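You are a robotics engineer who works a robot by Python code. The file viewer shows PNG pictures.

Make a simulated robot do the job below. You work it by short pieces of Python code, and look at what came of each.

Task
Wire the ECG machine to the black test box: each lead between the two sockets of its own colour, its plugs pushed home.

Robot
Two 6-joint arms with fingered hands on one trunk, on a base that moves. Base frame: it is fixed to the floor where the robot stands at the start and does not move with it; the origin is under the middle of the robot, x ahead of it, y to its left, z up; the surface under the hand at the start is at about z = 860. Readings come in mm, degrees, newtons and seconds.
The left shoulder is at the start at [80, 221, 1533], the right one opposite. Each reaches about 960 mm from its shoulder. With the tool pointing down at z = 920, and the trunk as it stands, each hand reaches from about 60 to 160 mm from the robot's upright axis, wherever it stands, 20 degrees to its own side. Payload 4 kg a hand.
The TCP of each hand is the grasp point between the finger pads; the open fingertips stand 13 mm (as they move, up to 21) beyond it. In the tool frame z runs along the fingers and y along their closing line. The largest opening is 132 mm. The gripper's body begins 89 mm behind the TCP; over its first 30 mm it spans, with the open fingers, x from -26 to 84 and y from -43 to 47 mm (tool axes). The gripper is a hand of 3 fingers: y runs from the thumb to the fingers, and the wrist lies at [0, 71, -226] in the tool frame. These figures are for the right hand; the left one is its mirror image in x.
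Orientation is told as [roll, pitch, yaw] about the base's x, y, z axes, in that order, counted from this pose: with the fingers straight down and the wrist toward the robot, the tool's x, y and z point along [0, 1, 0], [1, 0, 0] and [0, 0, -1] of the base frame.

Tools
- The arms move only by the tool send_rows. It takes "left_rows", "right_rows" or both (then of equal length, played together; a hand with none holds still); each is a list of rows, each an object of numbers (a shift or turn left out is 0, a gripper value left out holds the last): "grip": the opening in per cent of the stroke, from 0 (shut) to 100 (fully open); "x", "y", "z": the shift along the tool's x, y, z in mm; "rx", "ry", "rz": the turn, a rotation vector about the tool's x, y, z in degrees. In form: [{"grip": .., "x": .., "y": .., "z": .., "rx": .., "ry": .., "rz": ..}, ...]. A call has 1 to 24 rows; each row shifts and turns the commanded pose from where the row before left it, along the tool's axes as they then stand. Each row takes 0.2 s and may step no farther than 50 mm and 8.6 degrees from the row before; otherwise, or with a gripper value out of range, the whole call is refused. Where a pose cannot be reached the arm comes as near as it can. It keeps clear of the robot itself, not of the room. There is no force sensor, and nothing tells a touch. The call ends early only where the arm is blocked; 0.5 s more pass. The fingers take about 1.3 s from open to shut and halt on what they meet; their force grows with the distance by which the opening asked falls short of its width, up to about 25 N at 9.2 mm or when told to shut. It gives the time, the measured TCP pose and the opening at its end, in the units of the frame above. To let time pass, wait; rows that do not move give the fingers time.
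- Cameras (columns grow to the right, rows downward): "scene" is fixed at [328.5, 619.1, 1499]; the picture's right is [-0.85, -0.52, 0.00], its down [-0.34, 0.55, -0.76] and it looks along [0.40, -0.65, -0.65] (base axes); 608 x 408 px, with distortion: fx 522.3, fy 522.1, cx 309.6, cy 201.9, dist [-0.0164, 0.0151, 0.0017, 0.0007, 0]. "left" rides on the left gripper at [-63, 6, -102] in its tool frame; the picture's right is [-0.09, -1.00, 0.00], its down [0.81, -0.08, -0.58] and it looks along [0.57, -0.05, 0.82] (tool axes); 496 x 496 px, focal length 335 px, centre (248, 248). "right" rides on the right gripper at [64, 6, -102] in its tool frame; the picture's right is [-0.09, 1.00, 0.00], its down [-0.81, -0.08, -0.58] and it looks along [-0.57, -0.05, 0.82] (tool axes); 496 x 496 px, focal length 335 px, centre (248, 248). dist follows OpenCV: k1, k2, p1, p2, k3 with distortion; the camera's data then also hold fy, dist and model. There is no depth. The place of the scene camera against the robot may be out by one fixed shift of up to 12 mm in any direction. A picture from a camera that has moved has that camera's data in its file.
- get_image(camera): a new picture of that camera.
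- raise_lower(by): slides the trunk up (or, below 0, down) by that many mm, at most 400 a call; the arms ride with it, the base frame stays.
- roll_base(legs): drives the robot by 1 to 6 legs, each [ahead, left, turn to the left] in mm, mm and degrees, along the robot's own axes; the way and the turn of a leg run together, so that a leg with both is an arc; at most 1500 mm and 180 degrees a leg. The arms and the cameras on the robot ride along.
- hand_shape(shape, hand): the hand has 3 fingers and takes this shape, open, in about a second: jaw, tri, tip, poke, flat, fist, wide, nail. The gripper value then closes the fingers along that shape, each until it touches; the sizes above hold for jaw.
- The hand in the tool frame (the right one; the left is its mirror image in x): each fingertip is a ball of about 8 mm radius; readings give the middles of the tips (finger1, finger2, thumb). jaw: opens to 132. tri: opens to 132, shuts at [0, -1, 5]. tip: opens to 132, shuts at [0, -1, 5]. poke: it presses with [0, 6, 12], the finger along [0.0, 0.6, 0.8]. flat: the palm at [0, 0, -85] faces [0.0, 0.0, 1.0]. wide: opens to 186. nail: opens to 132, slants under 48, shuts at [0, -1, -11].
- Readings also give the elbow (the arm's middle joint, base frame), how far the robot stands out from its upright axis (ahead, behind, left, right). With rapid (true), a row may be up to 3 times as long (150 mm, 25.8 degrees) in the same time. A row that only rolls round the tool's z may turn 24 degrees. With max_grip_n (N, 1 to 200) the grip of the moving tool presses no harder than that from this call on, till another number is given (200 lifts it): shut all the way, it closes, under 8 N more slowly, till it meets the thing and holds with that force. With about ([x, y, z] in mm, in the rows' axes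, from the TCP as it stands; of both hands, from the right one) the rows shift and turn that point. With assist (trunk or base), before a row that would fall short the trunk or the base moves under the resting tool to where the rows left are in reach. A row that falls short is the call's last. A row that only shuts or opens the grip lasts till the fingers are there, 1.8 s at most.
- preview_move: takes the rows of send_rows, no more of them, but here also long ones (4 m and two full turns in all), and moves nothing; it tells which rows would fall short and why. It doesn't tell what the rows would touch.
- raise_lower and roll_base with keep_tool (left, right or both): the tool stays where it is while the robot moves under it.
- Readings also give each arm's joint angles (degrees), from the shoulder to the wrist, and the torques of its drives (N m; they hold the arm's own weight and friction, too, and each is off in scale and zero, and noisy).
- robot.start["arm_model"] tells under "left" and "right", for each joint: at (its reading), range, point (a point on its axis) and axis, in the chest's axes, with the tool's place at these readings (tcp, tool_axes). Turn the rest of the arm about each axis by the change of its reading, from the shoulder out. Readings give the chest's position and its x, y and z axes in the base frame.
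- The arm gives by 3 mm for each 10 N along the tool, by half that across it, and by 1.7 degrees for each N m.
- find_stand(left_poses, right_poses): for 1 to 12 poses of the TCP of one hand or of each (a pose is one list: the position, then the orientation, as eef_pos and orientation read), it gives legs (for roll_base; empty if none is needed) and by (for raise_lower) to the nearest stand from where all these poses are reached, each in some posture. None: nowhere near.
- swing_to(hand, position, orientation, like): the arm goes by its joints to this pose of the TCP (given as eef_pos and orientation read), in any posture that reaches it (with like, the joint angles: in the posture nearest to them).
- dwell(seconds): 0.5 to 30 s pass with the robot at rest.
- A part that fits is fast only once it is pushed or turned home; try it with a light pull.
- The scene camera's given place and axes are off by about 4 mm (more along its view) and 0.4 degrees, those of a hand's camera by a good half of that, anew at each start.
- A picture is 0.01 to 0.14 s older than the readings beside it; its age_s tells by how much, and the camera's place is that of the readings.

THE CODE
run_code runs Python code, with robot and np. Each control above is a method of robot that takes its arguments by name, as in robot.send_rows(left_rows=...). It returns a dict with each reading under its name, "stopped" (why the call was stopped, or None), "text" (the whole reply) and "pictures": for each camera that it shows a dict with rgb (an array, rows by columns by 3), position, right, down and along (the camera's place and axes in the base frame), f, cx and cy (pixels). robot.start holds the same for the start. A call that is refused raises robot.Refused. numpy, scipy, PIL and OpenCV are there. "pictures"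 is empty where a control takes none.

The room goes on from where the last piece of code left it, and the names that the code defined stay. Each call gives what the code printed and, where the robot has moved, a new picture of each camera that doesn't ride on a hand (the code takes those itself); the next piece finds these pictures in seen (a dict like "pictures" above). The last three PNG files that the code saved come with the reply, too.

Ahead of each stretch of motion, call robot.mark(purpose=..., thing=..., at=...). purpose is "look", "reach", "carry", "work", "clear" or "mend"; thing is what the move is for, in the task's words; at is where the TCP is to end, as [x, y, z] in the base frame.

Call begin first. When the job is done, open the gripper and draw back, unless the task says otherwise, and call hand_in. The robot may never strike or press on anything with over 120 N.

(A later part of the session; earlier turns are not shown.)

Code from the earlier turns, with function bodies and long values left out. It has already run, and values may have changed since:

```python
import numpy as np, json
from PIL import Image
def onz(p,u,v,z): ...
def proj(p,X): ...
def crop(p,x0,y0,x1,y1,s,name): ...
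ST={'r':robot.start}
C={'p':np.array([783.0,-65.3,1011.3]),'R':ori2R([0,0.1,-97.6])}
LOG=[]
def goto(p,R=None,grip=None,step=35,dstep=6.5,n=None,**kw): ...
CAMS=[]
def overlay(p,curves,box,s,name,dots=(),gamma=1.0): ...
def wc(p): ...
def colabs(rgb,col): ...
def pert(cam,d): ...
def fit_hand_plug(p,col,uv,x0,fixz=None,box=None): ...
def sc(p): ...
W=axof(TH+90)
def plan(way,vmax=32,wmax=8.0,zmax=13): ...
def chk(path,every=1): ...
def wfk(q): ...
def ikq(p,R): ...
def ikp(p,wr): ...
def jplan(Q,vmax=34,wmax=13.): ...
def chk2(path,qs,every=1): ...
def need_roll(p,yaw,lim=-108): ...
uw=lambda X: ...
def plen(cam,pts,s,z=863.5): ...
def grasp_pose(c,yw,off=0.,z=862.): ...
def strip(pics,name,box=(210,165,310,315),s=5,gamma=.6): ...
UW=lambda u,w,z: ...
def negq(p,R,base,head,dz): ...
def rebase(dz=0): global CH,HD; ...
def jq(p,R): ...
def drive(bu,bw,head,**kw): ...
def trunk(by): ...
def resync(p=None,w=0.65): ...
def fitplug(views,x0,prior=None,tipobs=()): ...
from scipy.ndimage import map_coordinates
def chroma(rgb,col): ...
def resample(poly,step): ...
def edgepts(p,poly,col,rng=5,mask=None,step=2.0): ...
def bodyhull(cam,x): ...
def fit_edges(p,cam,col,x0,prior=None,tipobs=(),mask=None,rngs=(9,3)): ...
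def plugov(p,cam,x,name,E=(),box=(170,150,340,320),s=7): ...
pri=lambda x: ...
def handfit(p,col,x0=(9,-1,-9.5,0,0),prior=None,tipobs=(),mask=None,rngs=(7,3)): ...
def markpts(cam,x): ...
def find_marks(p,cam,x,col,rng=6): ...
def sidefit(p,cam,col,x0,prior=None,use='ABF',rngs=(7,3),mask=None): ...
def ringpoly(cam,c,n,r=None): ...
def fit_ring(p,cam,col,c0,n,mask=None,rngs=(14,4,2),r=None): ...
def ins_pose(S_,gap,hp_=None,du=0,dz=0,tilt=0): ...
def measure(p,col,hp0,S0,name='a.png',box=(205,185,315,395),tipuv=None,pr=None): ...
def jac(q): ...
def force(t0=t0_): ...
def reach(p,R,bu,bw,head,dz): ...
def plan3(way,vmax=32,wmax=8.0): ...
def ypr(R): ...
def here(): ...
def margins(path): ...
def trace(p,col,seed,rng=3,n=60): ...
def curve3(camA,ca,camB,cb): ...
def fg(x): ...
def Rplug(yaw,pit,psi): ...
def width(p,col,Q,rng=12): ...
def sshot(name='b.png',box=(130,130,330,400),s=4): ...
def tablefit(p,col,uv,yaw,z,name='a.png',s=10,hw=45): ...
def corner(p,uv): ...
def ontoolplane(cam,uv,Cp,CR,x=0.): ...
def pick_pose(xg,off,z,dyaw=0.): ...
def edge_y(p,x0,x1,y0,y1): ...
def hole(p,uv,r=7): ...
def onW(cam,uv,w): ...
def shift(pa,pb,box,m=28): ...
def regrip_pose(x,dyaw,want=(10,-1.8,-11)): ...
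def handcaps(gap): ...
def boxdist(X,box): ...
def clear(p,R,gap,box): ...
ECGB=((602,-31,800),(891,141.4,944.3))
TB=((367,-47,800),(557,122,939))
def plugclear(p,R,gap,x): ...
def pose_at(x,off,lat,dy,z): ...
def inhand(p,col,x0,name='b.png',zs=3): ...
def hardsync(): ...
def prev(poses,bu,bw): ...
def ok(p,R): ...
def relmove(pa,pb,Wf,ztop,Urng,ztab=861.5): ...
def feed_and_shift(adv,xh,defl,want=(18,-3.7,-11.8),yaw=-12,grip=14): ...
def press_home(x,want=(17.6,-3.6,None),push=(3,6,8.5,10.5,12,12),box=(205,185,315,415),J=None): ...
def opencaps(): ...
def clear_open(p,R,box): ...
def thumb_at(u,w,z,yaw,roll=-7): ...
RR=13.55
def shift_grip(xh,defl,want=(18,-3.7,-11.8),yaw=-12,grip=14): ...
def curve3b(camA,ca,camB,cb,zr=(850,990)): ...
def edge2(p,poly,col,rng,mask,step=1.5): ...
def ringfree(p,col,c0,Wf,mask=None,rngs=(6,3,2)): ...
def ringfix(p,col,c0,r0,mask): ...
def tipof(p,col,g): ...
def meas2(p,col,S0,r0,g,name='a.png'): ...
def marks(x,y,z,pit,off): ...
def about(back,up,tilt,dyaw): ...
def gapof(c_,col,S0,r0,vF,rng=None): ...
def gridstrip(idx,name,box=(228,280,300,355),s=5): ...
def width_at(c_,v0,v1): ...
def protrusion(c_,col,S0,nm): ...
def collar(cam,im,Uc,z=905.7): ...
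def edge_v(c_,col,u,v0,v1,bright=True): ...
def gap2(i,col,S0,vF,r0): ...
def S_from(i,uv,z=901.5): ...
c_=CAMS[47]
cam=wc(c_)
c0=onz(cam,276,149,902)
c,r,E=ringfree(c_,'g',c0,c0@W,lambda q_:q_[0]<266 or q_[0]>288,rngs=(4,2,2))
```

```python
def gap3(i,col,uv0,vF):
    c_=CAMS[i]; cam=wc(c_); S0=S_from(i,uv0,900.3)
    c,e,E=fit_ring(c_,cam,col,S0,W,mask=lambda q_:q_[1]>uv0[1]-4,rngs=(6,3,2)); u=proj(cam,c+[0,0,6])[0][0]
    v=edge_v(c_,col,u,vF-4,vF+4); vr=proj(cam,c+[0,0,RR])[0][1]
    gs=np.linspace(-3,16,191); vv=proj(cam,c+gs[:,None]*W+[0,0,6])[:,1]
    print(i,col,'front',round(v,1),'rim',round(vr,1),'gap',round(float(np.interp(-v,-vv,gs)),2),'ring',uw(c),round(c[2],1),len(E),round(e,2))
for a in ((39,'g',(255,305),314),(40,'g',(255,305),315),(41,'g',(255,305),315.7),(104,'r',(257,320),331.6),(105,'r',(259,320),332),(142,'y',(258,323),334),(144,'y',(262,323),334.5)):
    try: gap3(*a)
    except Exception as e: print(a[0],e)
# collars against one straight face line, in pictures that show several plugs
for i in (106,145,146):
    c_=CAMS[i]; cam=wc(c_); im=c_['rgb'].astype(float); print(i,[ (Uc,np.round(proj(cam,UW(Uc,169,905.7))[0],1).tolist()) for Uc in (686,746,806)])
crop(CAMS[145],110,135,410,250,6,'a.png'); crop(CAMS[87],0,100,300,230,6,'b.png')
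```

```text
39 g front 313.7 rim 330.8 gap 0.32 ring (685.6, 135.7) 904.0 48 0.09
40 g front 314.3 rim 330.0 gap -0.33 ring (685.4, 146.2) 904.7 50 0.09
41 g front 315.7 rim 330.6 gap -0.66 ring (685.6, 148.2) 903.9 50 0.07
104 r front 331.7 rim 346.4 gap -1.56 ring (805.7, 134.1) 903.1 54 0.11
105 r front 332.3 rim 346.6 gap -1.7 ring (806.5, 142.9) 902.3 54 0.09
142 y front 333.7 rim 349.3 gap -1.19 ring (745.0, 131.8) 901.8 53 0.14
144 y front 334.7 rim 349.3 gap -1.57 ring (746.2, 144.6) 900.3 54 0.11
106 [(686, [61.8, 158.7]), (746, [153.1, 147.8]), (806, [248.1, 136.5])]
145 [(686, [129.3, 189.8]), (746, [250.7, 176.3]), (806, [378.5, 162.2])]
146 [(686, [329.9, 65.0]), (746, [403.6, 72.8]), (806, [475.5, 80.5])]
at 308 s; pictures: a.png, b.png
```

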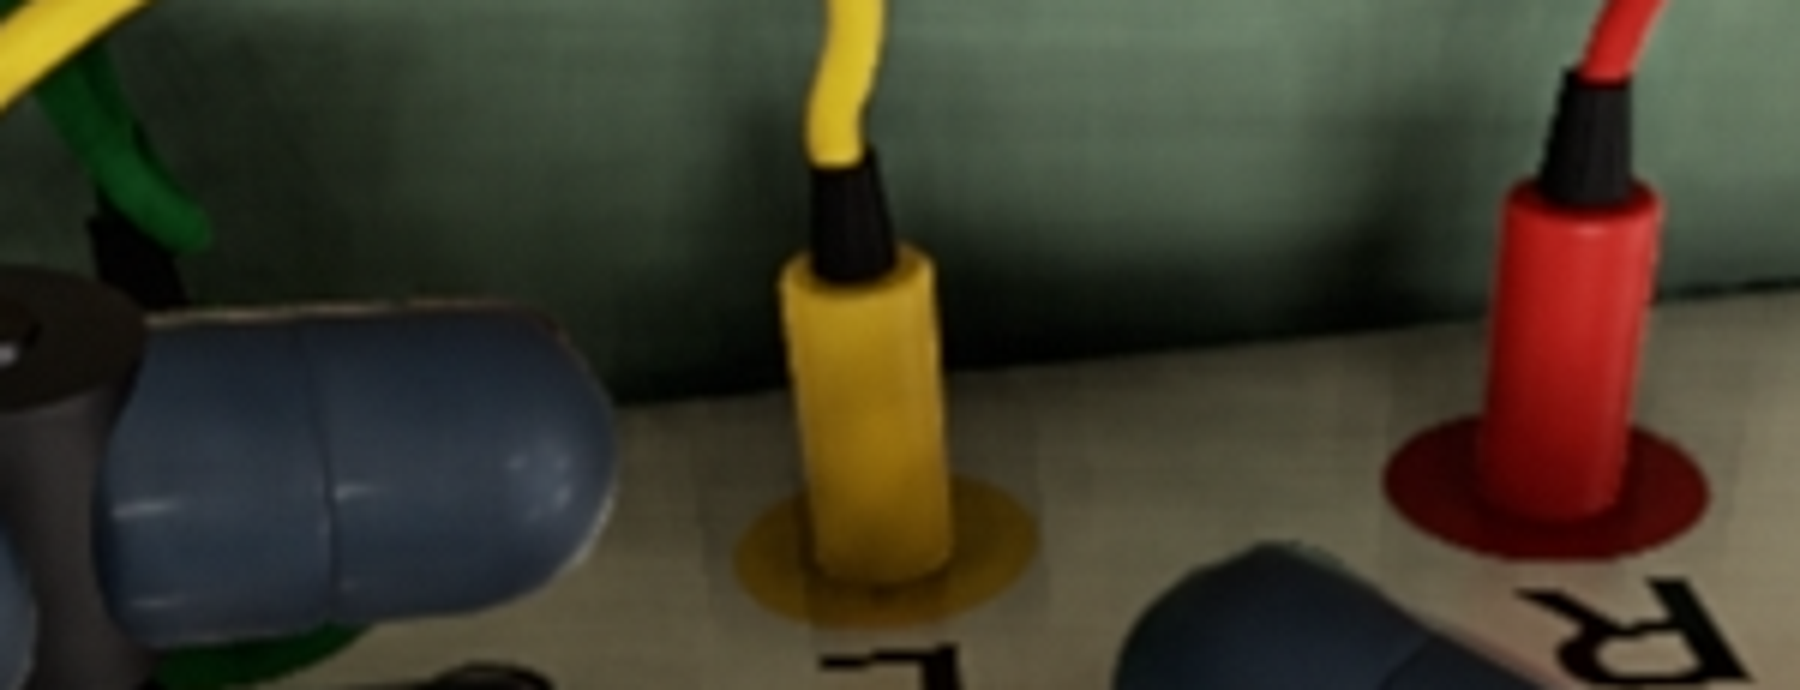

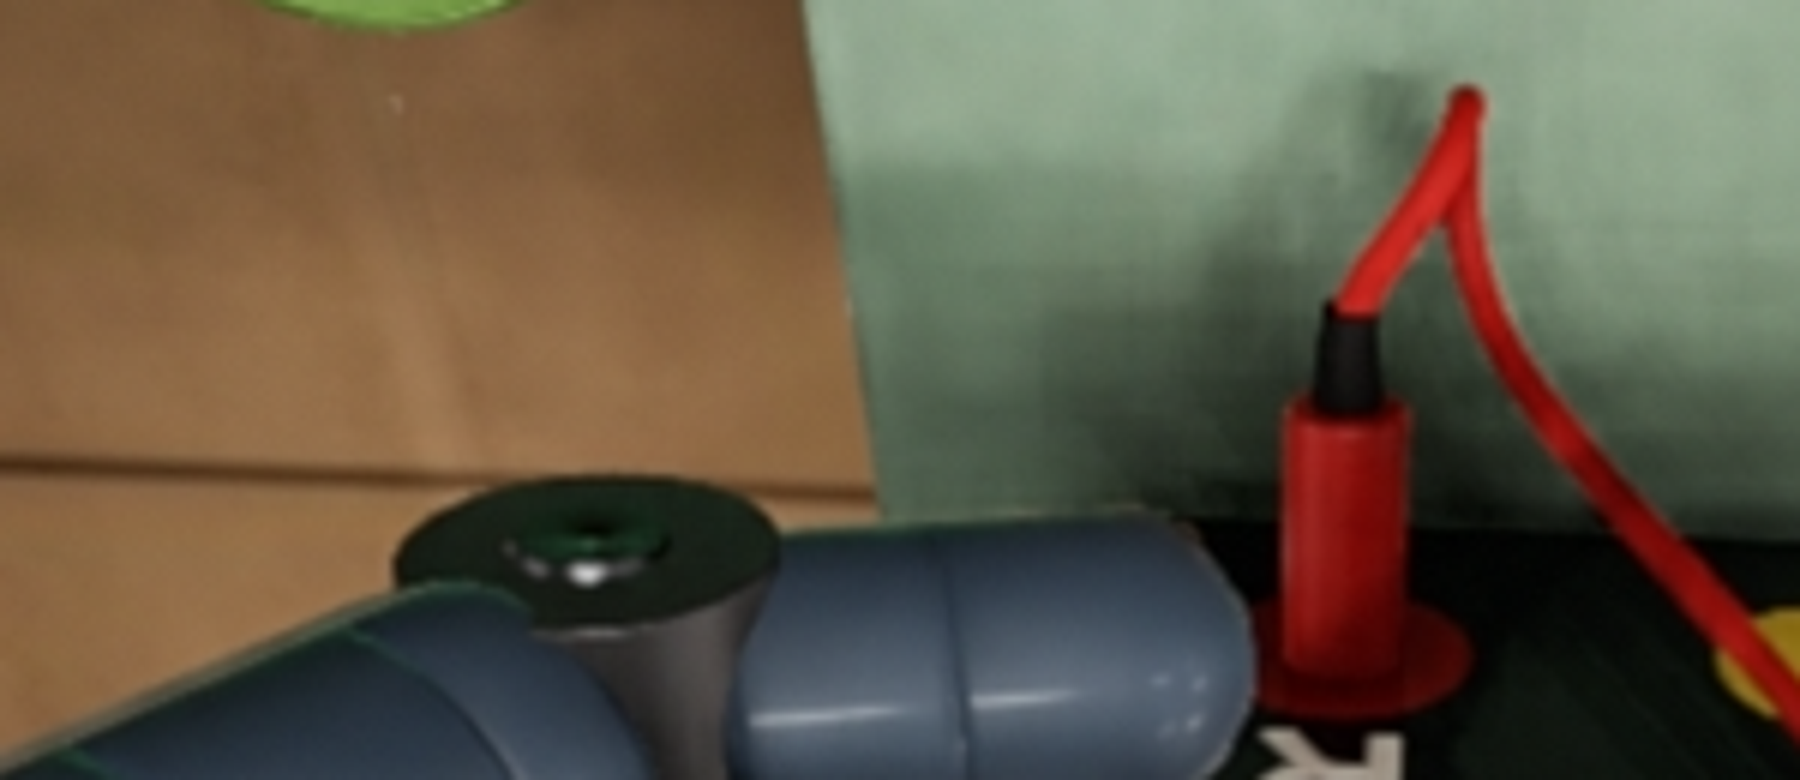

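```python
from PIL import Image
import inspect
p=robot.get_image(camera='left')
s=robot.get_image(camera='scene')
print(p['text'][:1500])
Image.fromarray(p['pictures']['left']['rgb']).resize((992,992),Image.LANCZOS).save('/tmp/fin_left.png')
Image.fromarray(s['pictures']['scene']['rgb']).resize((1216,816),Image.LANCZOS).save('/tmp/fin_scene.png')
```

```text
taken
at 308 s; pictures: fin_left.png, fin_scene.png
```

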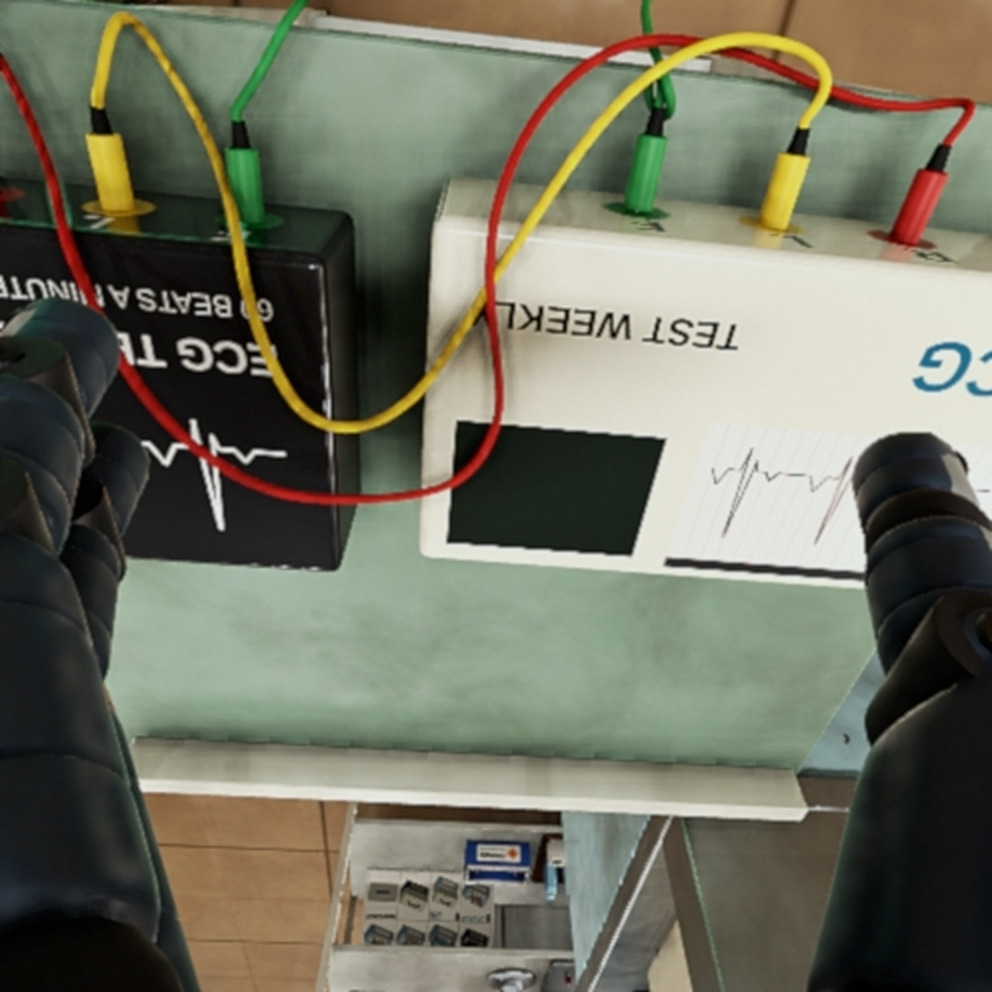

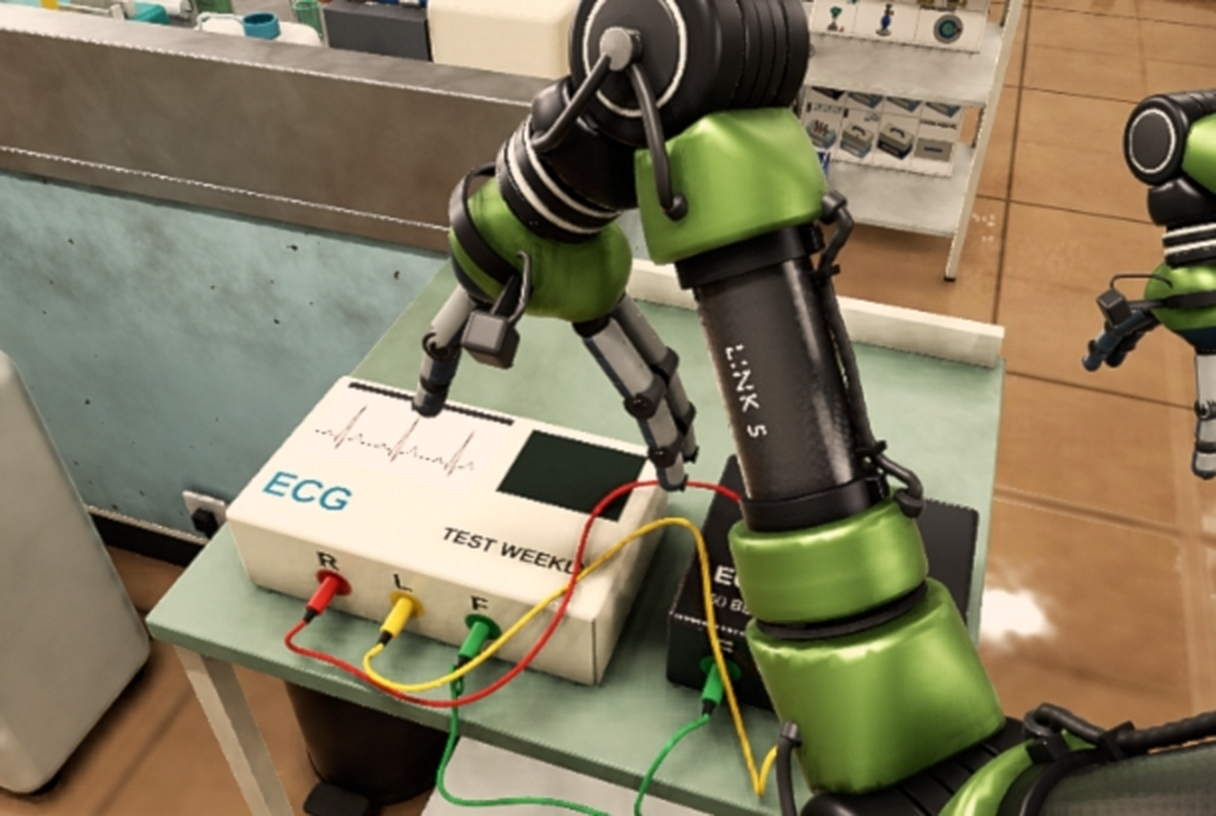

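```python
A=np.mean([robot.get_image(camera='left')['pictures']['left']['rgb'].astype(float) for i in range(12)],axis=0)
B=np.mean([robot.get_image(camera='scene')['pictures']['scene']['rgb'].astype(float) for i in range(12)],axis=0)
def cr(A,box,s,g=.7):
    im=Image.fromarray((255*(A/255.)**g).clip(0,255).astype(np.uint8)).crop(box); return im.resize((im.width*s,im.height*s),Image.LANCZOS)
cr(A,(295,45,490,135),7).save('/tmp/e1.png')
cr(A,(0,45,150,130),8).save('/tmp/e2.png')
cr(B,(135,270,385,375),6).save('/tmp/e3.png')
print(C['p'],ypr(C['R']),len(CAMS),len(LOG))
```

```text
[ 578.9  271.6 1105. ] [-167.    0.    0.] 147 137
at 308 s; pictures: e1.png, e2.png, e3.png
```

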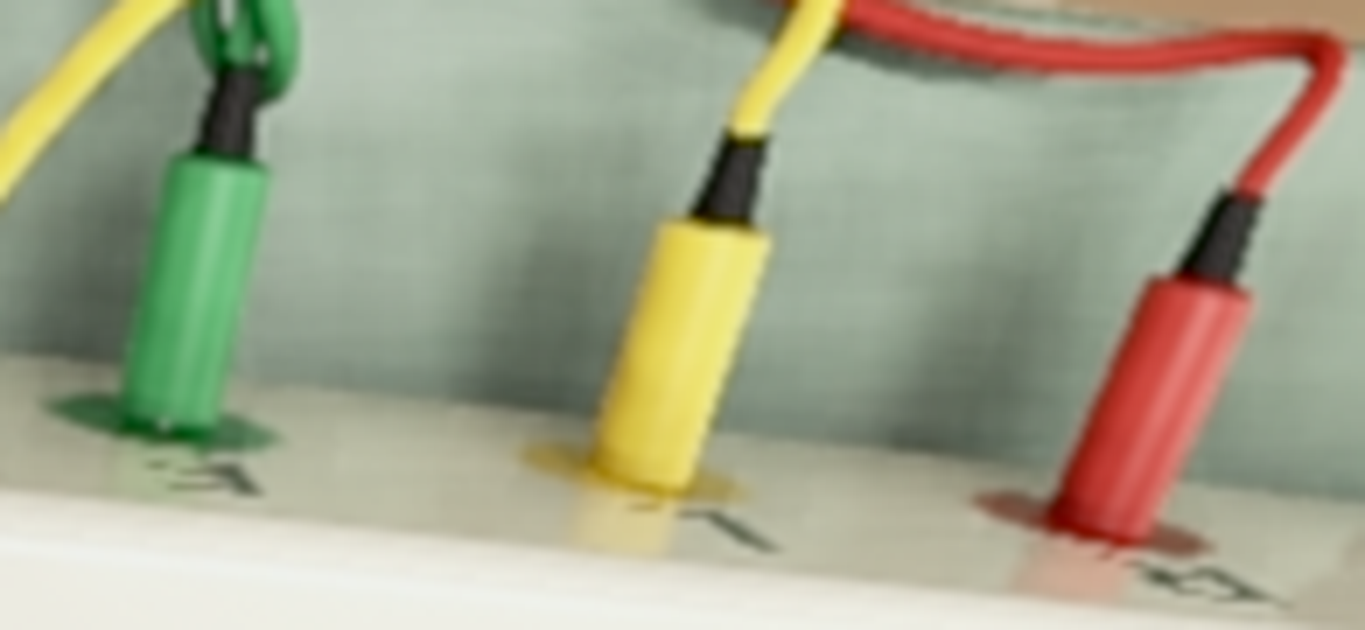

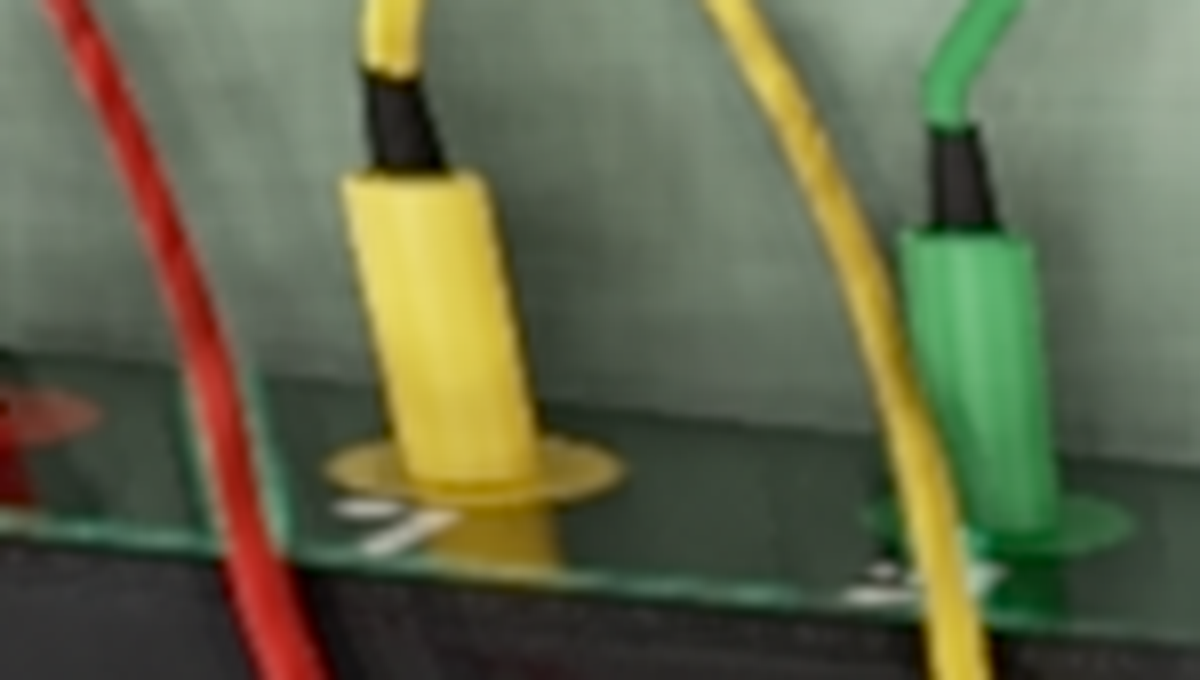

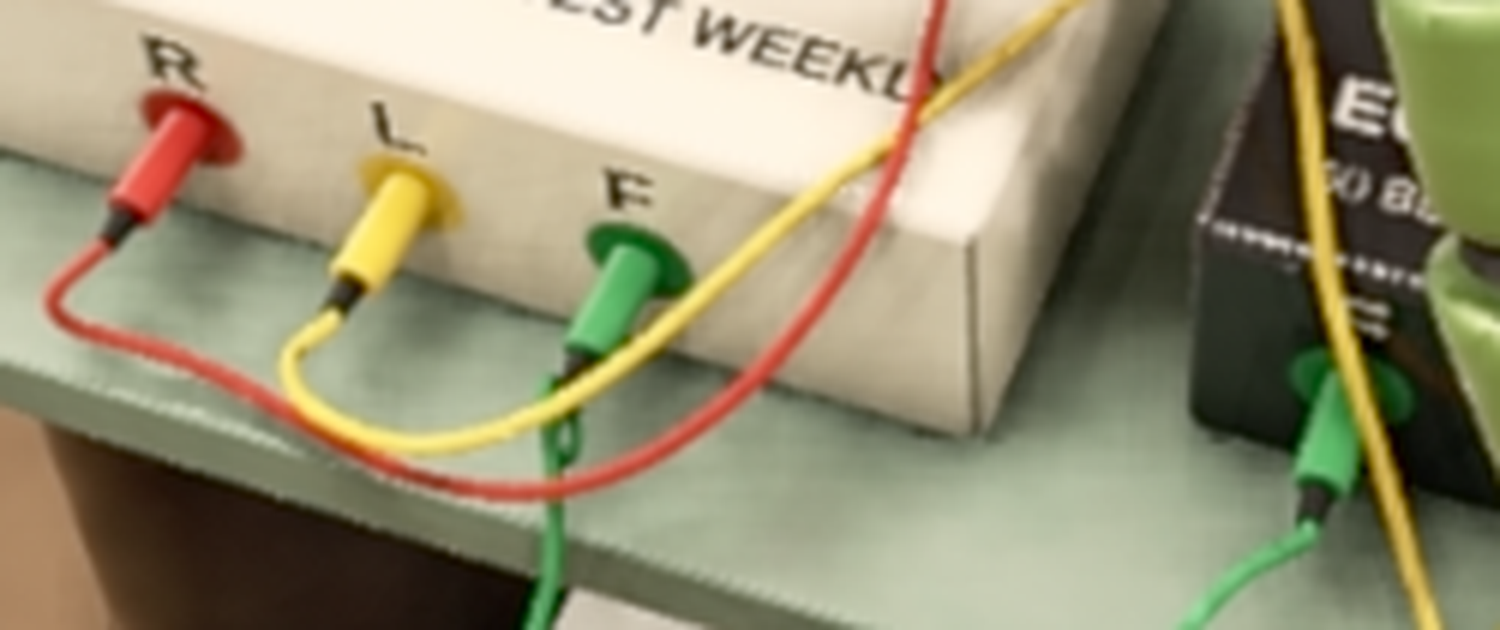

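```python
for i,q in enumerate(CAMS):
    if 'C' in q:
        u=uw(q['C'][0]); 
        print(i,np.round(u,1),round(q['C'][0][2],1),np.round(ypr(q['C'][1]),1), np.round(q['C'][1].T@(q['position']-q['C'][0]),1))
print(uw(p['pictures']['left']['position']),p['pictures']['left']['position'])
print(ECGB,TB)
```

```text
-65.     5.3 -102.4]
31 [683.7 189.4] 885.3 [-173.5    0.     0. ] [ -64.1    7.2 -101.9]
32 [683.8 179.8] 888.3 [-173.1   -0.    -4. ] [ -63.8    6.6 -101.5]
33 [683.8 179.8] 888.3 [-173.1   -0.    -4. ] [ -63.8    6.6 -101.5]
34 [683.8 171.8] 889.1 [-173.1   -0.    -4. ] [ -64.     5.5 -101.9]
35 [683.8 161.8] 889.1 [-173.1   -0.    -4. ] [ -67.4    6.4 -101.1]
36 [683.8 170.8] 890.3 [-173.1   -0.    -4. ] [ -63.1    6.7 -101.3]
37 [684.5 171.2] 890.3 [-173.1   -0.    -4. ] [ -63.8    6.  -100.6]
38 [684.5 162.7] 890.3 [-173.1   -0.    -4. ] [ -69.8    6.9 -101.1]
39 [684.5 157.7] 890.3 [-173.1   -0.    -4. ] [-69.4   5.8 -99.7]
40 [684.5 167.2] 890.3 [-173.1   -0.    -4. ] [ -62.     4.5 -100.3]
41 [684.5 170.2] 890.3 [-173.1   -0.    -4. ] [ -59.2    4.3 -101.5]
42 [700.4 160.1] 985.5 [-166.3    0.     0. ] [-66.2   6.1 -99.4]
43 [815. -70.] 1010.0 [-129.    0.    0.] [ -64.7    6.9 -102.9]
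44 [787.5  10.7] 979.5 [-127.    0.   -5.] [ -64.4    4.7 -101.4]
45 [787.5  10.7] 952.5 [-127.    0.   -5.] [ -65.     5.5 -102.7]
46 [755.  48.] 1072.0 [-130.    0.    0.] [ -66.2    7.1 -102.7]
47 [685. 123.] 948.0 [-132.    0.    0.] [ -63.2    6.7 -101.7]
48 [759.2  32.8] 968.0 [-144.2    0.     0. ] [ -63.7    6.6 -102.9]
49 [751.9  29.7] 967.0 [-144.2    0.     0. ] [ -62.8    7.7 -101.5]
50 [673. 160.] 962.0 [-148.    0.    0.] [ -65.4    7.3 -101. ]
51 [673. 160.] 964.0 [-148.    0.    0.] [ -65.1    7.6 -100.8]
52 [673. 160.] 970.0 [-148.    0.    0.] [ -66.2    7.1 -100.6]
53 [707.3  53.1] 958.0 [-136.2    0.     0. ] [ -65.1    7.9 -102.9]
54 [705.9  57.8] 938.0 [-133.3    0.     0. ] [ -64.2    6.  -106.6]
55 [516.6 170.9] 890.2 [-168.6    0.    -2. ] [ -62.6    6.3 -100.4]
56 [519.3 160.6] 894.4 [-170.7   -0.    -1. ] [ -63.5    6.1 -101.7]
57 [519.2 153.1] 894.6 [-170.7   -0.    -1. ] [ -64.8    5.5 -101.2]
58 [519.2 153.1] 894.6 [-170.7   -0.    -1. ] [ -64.8    5.5 -101.2]
59 [519.2 153.1] 894.6 [-170.7   -0.    -1. ] [ -64.8    5.5 -101.2]
60 [519.2 153.1] 894.6 [-170.7   -0.    -1. ] [ -64.8    5.5 -101.2]
61 [519.2 153.1] 894.6 [-170.7   -0.    -1. ] [ -64.8    5.5 -101.2]
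62 [519.9 149.1] 893.1 [-170.7   -0.    -1. ] [ -65.2    5.2 -102.1]
63 [519.9 144.1] 893.1 [-170.7   -0.    -1. ] [ -64.6    6.  -101. ]
64 [519.9 152.1] 892.4 [-170.7   -0.    -1. ] [ -63.6    6.6 -100.5]
65 [520.  153.2] 892.2 [-173.7    0.    -1. ] [ -64.4    6.8 -101.3]
66 [520.  138.2] 892.2 [-173.7    0.    -1. ] [ -71.1    7.8 -101.2]
67 [521.  160.7] 890.4 [-179.    0.    0.] [ -62.1    7.5 -100.7]
68 [522.2 162.2] 890.4 [-179.    0.    0.] [-62.8   7.5 -99.4]
69 [522.2 150.2] 890.4 [-179.    0.    0.] [ -68.5    7.4 -101.7]
70 [522.2 158.7] 890.4 [-179.    0.    0.] [ -61.4    6.7 -100.6]
71 [524.6 157. ] 958.6 [-174.1    0.     0. ] [ -64.8    5.3 -100.7]
72 [ 711.8 -266.7] 985.0 [-128.    0.    0.] [ -64.8    5.7 -102.9]
73 [ 711.4 -255.3] 859.6 [-103.    0.    0.] [ -63.1    6.8 -103.4]
74 [ 711.  -256.7] 855.8 [-103.    0.    0.] [ -64.9    5.9 -102.9]
75 [ 711.9 -257.2] 851.3 [-103.    0.    0.] [ -62.9    6.6 -106.8]
76 [475. -15.] 1005.0 [-170.    0.    0.] [-47.1  -3.  -99.2]
77 [478.5 213.1] 1002.4 [-167.    0.    0.] [ -64.5    6.6 -101.4]
78 [408.1 171.7] 892.6 [-173.9    0.     0. ] [ -65.9    6.1 -100.9]
79 [409.2 161.7] 893.1 [-173.2    0.    -2. ] [ -64.9    5.2 -102.2]
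80 [409.2 153.7] 892.1 [-173.2    0.    -2. ] [ -65.4    6.9 -100.6]
81 [410.4 149.2] 892.1 [-173.2    0.    -2. ] [ -65.9    5.8 -102.4]
82 [411.3 158.2] 889.3 [-179.    0.    0.] [ -63.2    7.4 -101.7]
83 [411.8 160.5] 889.3 [-179.    0.    0.] [ -64.9    7.6 -102.6]
84 [411.8 148.5] 889.3 [-179.    0.    0.] [ -72.2    8.7 -100.7]
85 [411.8 144.5] 889.8 [-179.    0.    0.] [ -71.9    7.4 -101. ]
86 [411.8 156. ] 889.8 [-179.    0.    0.] [ -62.2    5.5 -102.6]
87 [425.6 161.8] 992.1 [-169.9    0.     0. ] [ -64.3    5.2 -100.1]
88 [771.3 -85. ] 1008.0 [-135.2    0.     0. ] [ -65.     6.4 -103.8]
89 [732.3 -71.7] 884.1 [-150.   -7.   -0.] [ -64.     7.5 -102.2]
90 [ 785.5 -183.9] 884.1 [-118.   -7.   -0.] [ -63.3    6.4 -102.5]
91 [ 825.7 -140.5] 880.0 [-64.8   0.    0. ] [ -64.4    6.7 -102.8]
92 [ 825.7 -140.5] 858.0 [-64.8   0.    0. ] [ -65.2    4.4 -102.3]
93 [ 825. -142.] 851.5 [-72.5   0.    0. ] [ -65.2    4.1 -106.6]
94 [ 820. -128.] 1095.0 [-160.    0.    0.] [ -67.4    9.5 -105.3]
95 [ 820. -128.] 1095.0 [-160.    0.    0.] [ -67.4    9.5 -105.3]
96 [804.6 198. ] 1000.0 [-171.9   -0.     3. ] [ -65.7    6.6 -103.4]
97 [805.1 191.4] 891.7 [-174.   -0.    6.] [ -66.     6.  -101.7]
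98 [805.7 180.9] 889.2 [-174.   -0.    6.] [ -64.5    5.5 -102.8]
99 [805.3 172.4] 890.3 [-174.   -0.    6.] [ -66.4    5.6 -103.7]
100 [805.5 168.4] 888.4 [-174.   -0.    6.] [ -66.     5.  -104.5]
101 [805.5 163.1] 888.8 [-174.   -0.    6.] [ -68.2    6.3 -103.6]
102 [806.6 176.4] 888.0 [-179.    0.    0.] [ -65.     6.5 -103.1]
103 [806.9 176.9] 888.0 [-179.    0.    0.] [ -64.9    6.8 -102.9]
104 [806.9 161.9] 888.0 [-179.    0.    0.] [ -71.5    6.1 -101.2]
105 [806.9 171.9] 888.0 [-179.    0.    0.] [ -62.8    4.9 -102.5]
106 [806.9 168.9] 1013.0 [-179.    0.    0.] [ -66.3    5.7 -103.5]
107 [807.  -81.3] 1013.0 [-179.3    0.     0. ] [ -65.3    7.8 -103.3]
108 [ 722.9 -151.4] 886.0 [-82.   0.   0.] [ -63.9    5.6 -102.1]
109 [ 722.7 -159. ] 851.5 [-84.7   0.    0. ] [ -63.2    5.8 -106.8]
110 [ 722.7 -159. ] 851.5 [-84.7   0.    0. ] [ -62.6    6.6 -106. ]
111 [ 722.7 -159. ] 883.5 [-84.7   0.    0. ] [ -63.5    4.9 -101.9]
112 [525. -25.] 1065.0 [-170.    0.    0.] [ -64.2    8.6 -100. ]
113 [527.9 176.4] 1065.0 [-170.    0.    0.] [-65.7   6.4 -99.9]
114 [463.4 172.6] 891.4 [-171.4    0.     0. ] [-63.7   4.5 -99.6]
115 [462.7 161.6] 889.6 [-171.4    0.     0. ] [ -65.5    4.5 -100.7]
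116 [462.6 152.6] 888.5 [-171.4    0.     0. ] [ -64.4    4.  -101. ]
117 [462.6 144.1] 889.5 [-171.4    0.     0. ] [ -67.4    5.3 -100.4]
118 [463.3 151.9] 893.4 [-172.4   -0.    -6. ] [ -63.6    4.8 -100.9]
119 [463.3 146.9] 894.4 [-172.4   -0.    -6. ] [ -66.5    5.7 -101. ]
120 [462.5 144.3] 893.9 [-172.4   -0.    -6. ] [ -66.3    4.7 -101. ]
121 [464.2 159.3] 890.9 [-179.    0.    0.] [ -64.7    3.1 -102.1]
122 [464.1 160.3] 890.3 [-179.    0.    0.] [ -64.2    4.5 -101.6]
123 [464.1 144.3] 890.3 [-179.    0.    0.] [ -71.2    5.2 -101.6]
124 [464.1 142.3] 890.3 [-179.    0.    0.] [ -72.8    5.7 -101.6]
125 [464.1 154.8] 890.3 [-179.    0.    0.] [ -63.6    5.  -101.5]
126 [464.1 157. ] 890.3 [-179.    0.    0.] [ -62.     4.3 -101.5]
127 [464.1 153.5] 1005.3 [-167.    0.    0.] [ -66.2    4.3 -101.3]
128 [ 726.4 -103.5] 925.0 [-106.    0.    0.] [ -61.5    6.5 -104.2]
129 [732.  -97.2] 870.0 [-111.8    0.     0. ] [ -63.1    3.7 -104.5]
130 [732.4 -97.4] 850.5 [-111.8    0.     0. ] [ -62.     5.4 -107.9]
131 [ 732.4 -100.4] 882.5 [-111.8    0.     0. ] [ -62.5    5.2 -103.4]
132 [ 752. -128.] 978.0 [-129.    0.    0.] [ -63.5    4.4 -104.7]
133 [746.3  89.8] 978.0 [-128.9    0.     0. ] [ -64.7    4.3 -104.1]
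134 [745.  191.2] 893.5 [-172.2   -0.    -2. ] [ -65.1    6.3 -104.5]
135 [744.7 177.7] 891.7 [-173.2   -0.    -2. ] [ -64.8    4.9 -102.3]
136 [744.9 171.7] 891.4 [-173.2   -0.    -2. ] [ -65.1    4.  -103.6]
137 [745.1 169.1] 890.1 [-173.2   -0.    -2. ] [ -65.2    4.3 -102.2]
138 [744.9 165.7] 890.7 [-173.2   -0.    -2. ] [ -67.3    4.6 -103.1]
139 [744.5 162.4] 890.3 [-173.2   -0.    -2. ] [ -67.1    5.5 -104.9]
140 [745.6 175.8] 886.0 [-179.    0.    0.] [ -65.7    5.4 -103.4]
141 [745.9 176.2] 886.0 [-179.    0.    0.] [ -65.1    6.  -105.4]
142 [745.9 160.2] 886.0 [-179.    0.    0.] [ -74.3    6.2 -103. ]
143 [745.9 173.2] 886.0 [-179.    0.    0.] [ -63.2    4.6 -103.8]
144 [745.9 175.2] 886.0 [-179.    0.    0.] [ -61.6    4.2 -104.1]
145 [745.9 170.7] 956.0 [-179.    0.    0.] [ -66.1    6.3 -103.2]
146 [625. 135.] 1105.0 [-167.    0.    0.] [ -67.7    5.  -102.5]
(619.9, 202.7) [ 558.7  336.5 1207.5]
((602, -31, 800), (891, 141.4, 944.3)) ((367, -47, 800), (557, 122, 939))
at 308 s; pictures: none, as the robot has not moved
```

```python
strip([CAMS[i] for i in (37,38,39,40,41)],'/tmp/g1.png',box=(225,230,295,400),s=5,gamma=.55)
strip([CAMS[i] for i in (103,104,105,141,142,143,144)],'/tmp/g2.png',box=(225,230,295,400),s=4,gamma=.55)
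strip([CAMS[i] for i in (42,)],'/tmp/g3.png',box=(130,100,400,300),s=5,gamma=.6)
```

```text
at 308 s; pictures: g1.png, g2.png, g3.png
```

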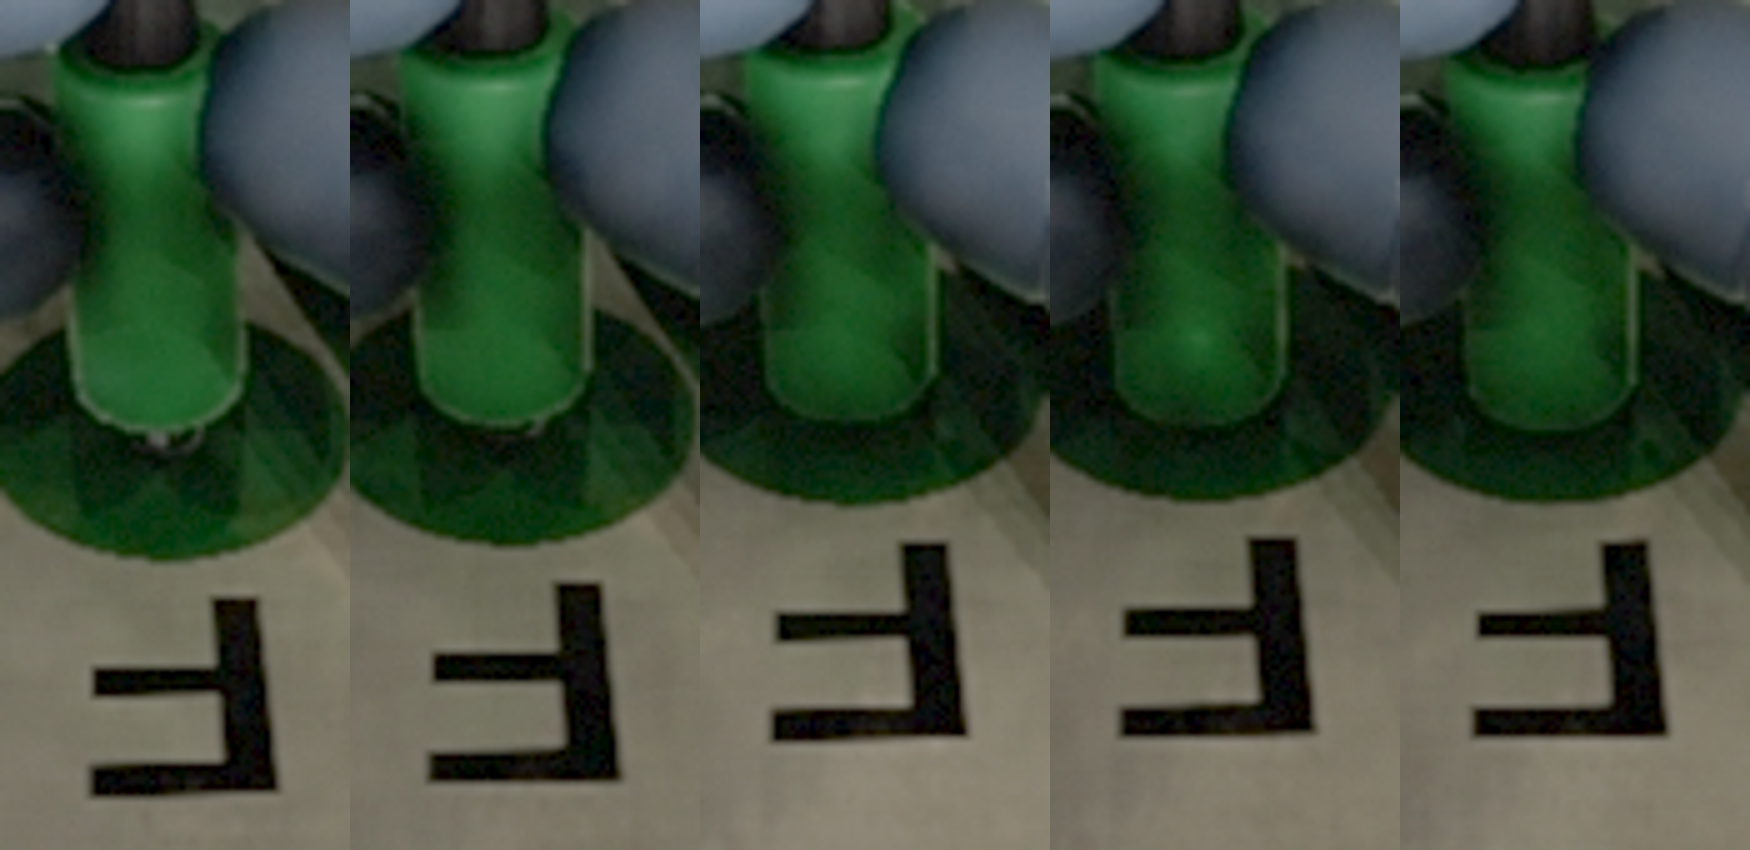

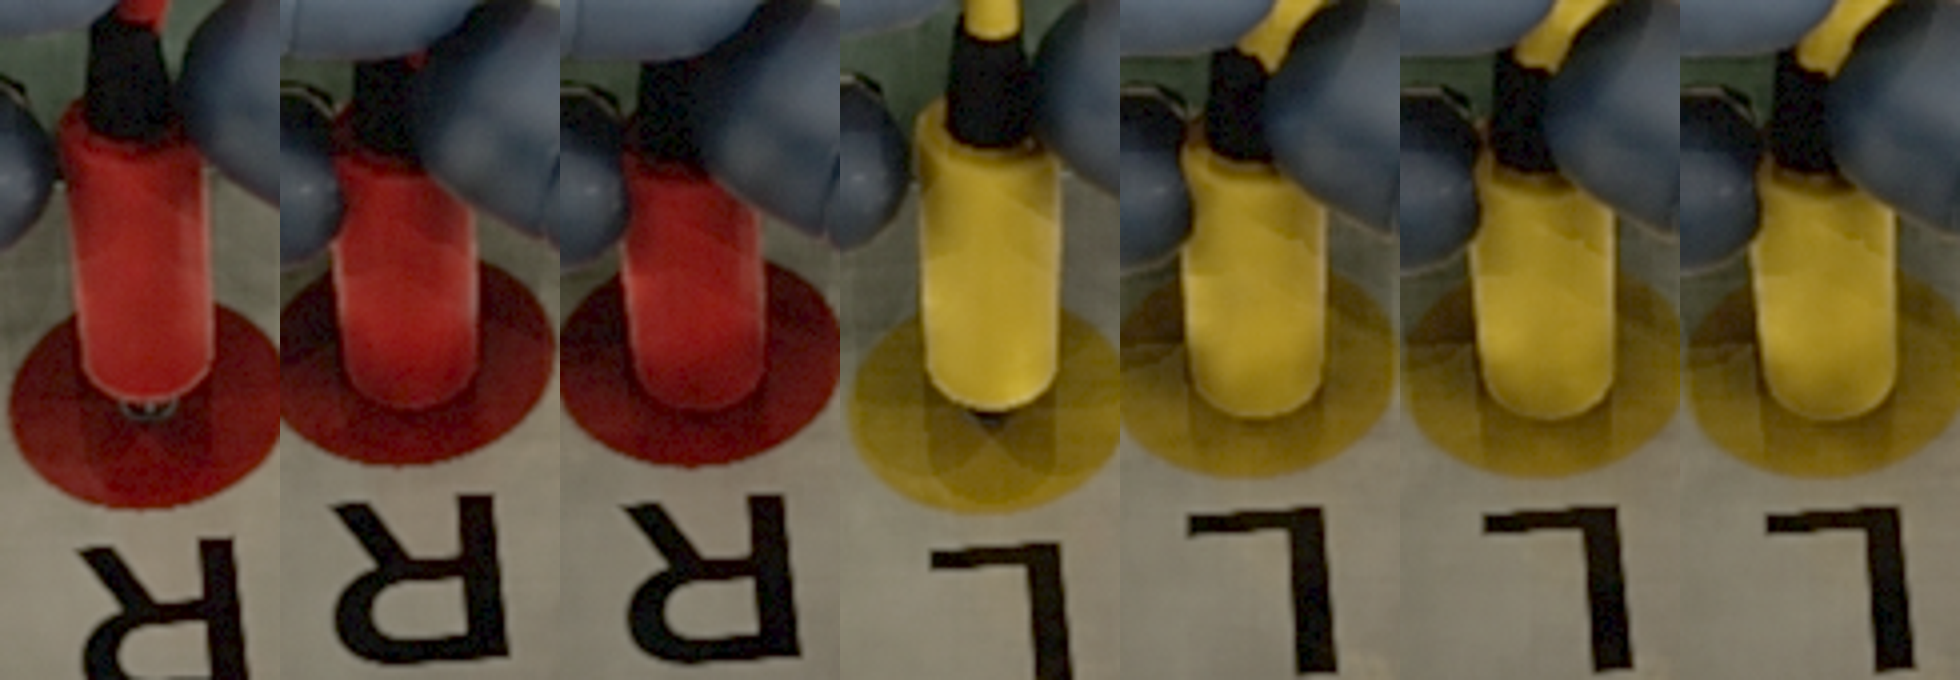

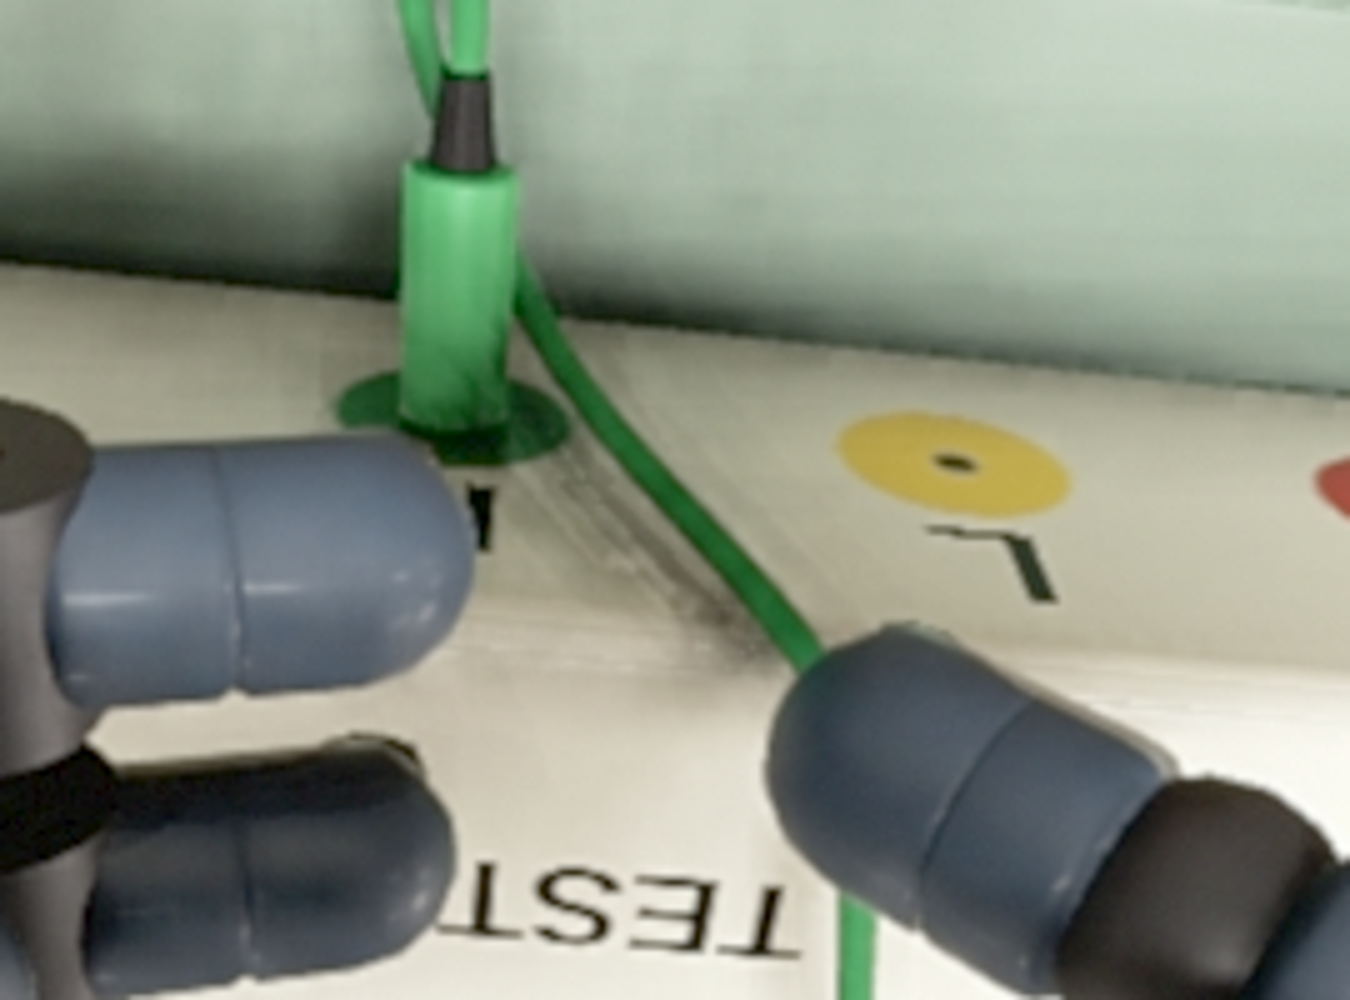

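```python
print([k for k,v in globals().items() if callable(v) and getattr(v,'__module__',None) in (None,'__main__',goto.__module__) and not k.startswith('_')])
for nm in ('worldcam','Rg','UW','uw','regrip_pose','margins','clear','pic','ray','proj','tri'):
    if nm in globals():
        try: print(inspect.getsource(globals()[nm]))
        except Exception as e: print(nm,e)
cr(A,(225,0,500,200),5).save('/tmp/e1.png')
cr(B,(135,230,385,400),6).save('/tmp/e3.png')
```

```text
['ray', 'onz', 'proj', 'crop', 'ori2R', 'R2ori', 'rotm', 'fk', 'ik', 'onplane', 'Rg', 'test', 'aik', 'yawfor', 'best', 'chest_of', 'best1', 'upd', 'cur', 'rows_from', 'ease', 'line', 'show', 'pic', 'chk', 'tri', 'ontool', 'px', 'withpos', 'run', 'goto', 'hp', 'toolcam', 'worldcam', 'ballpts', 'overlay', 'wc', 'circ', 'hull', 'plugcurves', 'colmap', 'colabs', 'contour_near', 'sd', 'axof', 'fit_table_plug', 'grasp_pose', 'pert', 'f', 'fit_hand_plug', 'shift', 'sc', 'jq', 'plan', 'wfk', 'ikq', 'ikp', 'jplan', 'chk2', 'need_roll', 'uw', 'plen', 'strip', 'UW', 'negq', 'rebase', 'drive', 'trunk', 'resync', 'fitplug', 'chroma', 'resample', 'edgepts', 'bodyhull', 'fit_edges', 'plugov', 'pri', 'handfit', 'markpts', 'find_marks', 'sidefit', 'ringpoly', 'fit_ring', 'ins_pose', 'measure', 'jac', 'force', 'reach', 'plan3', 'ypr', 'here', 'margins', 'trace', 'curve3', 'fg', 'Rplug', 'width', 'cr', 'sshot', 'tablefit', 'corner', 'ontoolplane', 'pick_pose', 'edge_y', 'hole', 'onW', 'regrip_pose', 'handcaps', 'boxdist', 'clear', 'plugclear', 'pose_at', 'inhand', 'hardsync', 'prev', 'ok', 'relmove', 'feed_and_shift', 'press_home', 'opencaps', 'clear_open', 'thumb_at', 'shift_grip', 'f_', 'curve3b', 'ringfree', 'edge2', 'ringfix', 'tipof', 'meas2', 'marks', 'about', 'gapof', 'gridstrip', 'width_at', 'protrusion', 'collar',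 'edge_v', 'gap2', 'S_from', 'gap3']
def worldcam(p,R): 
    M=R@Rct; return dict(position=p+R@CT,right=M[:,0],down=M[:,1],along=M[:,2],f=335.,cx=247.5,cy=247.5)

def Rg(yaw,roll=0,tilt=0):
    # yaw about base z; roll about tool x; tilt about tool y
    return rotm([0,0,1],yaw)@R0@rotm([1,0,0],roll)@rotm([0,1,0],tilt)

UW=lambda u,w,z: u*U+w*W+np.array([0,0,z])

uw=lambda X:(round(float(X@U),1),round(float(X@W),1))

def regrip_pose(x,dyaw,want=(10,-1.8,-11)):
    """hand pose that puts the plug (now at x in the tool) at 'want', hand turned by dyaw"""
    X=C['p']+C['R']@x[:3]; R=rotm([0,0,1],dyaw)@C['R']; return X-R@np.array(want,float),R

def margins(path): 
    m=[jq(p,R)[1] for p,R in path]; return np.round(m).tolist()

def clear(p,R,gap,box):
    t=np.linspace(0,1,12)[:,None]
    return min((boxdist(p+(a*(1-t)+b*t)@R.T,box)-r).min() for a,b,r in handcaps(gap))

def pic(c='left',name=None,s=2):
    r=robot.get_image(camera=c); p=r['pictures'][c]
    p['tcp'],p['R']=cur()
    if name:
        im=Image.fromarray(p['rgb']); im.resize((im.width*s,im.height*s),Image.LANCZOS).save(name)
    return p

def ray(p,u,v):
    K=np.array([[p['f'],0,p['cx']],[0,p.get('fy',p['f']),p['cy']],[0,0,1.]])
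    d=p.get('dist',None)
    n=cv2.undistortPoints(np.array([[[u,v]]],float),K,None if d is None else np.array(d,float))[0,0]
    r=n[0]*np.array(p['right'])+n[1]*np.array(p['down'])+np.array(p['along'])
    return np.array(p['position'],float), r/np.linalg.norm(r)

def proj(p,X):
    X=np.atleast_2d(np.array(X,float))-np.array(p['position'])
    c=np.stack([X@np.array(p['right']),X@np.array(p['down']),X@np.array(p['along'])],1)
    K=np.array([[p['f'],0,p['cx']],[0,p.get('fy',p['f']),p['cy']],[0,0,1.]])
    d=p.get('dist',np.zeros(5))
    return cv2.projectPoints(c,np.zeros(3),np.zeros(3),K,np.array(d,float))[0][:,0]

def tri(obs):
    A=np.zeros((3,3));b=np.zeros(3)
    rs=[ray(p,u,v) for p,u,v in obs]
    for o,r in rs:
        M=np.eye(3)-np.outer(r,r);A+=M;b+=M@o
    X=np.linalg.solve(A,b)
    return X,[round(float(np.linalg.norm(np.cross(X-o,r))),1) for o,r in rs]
at 308 s; pictures: e1.png, e3.png
```

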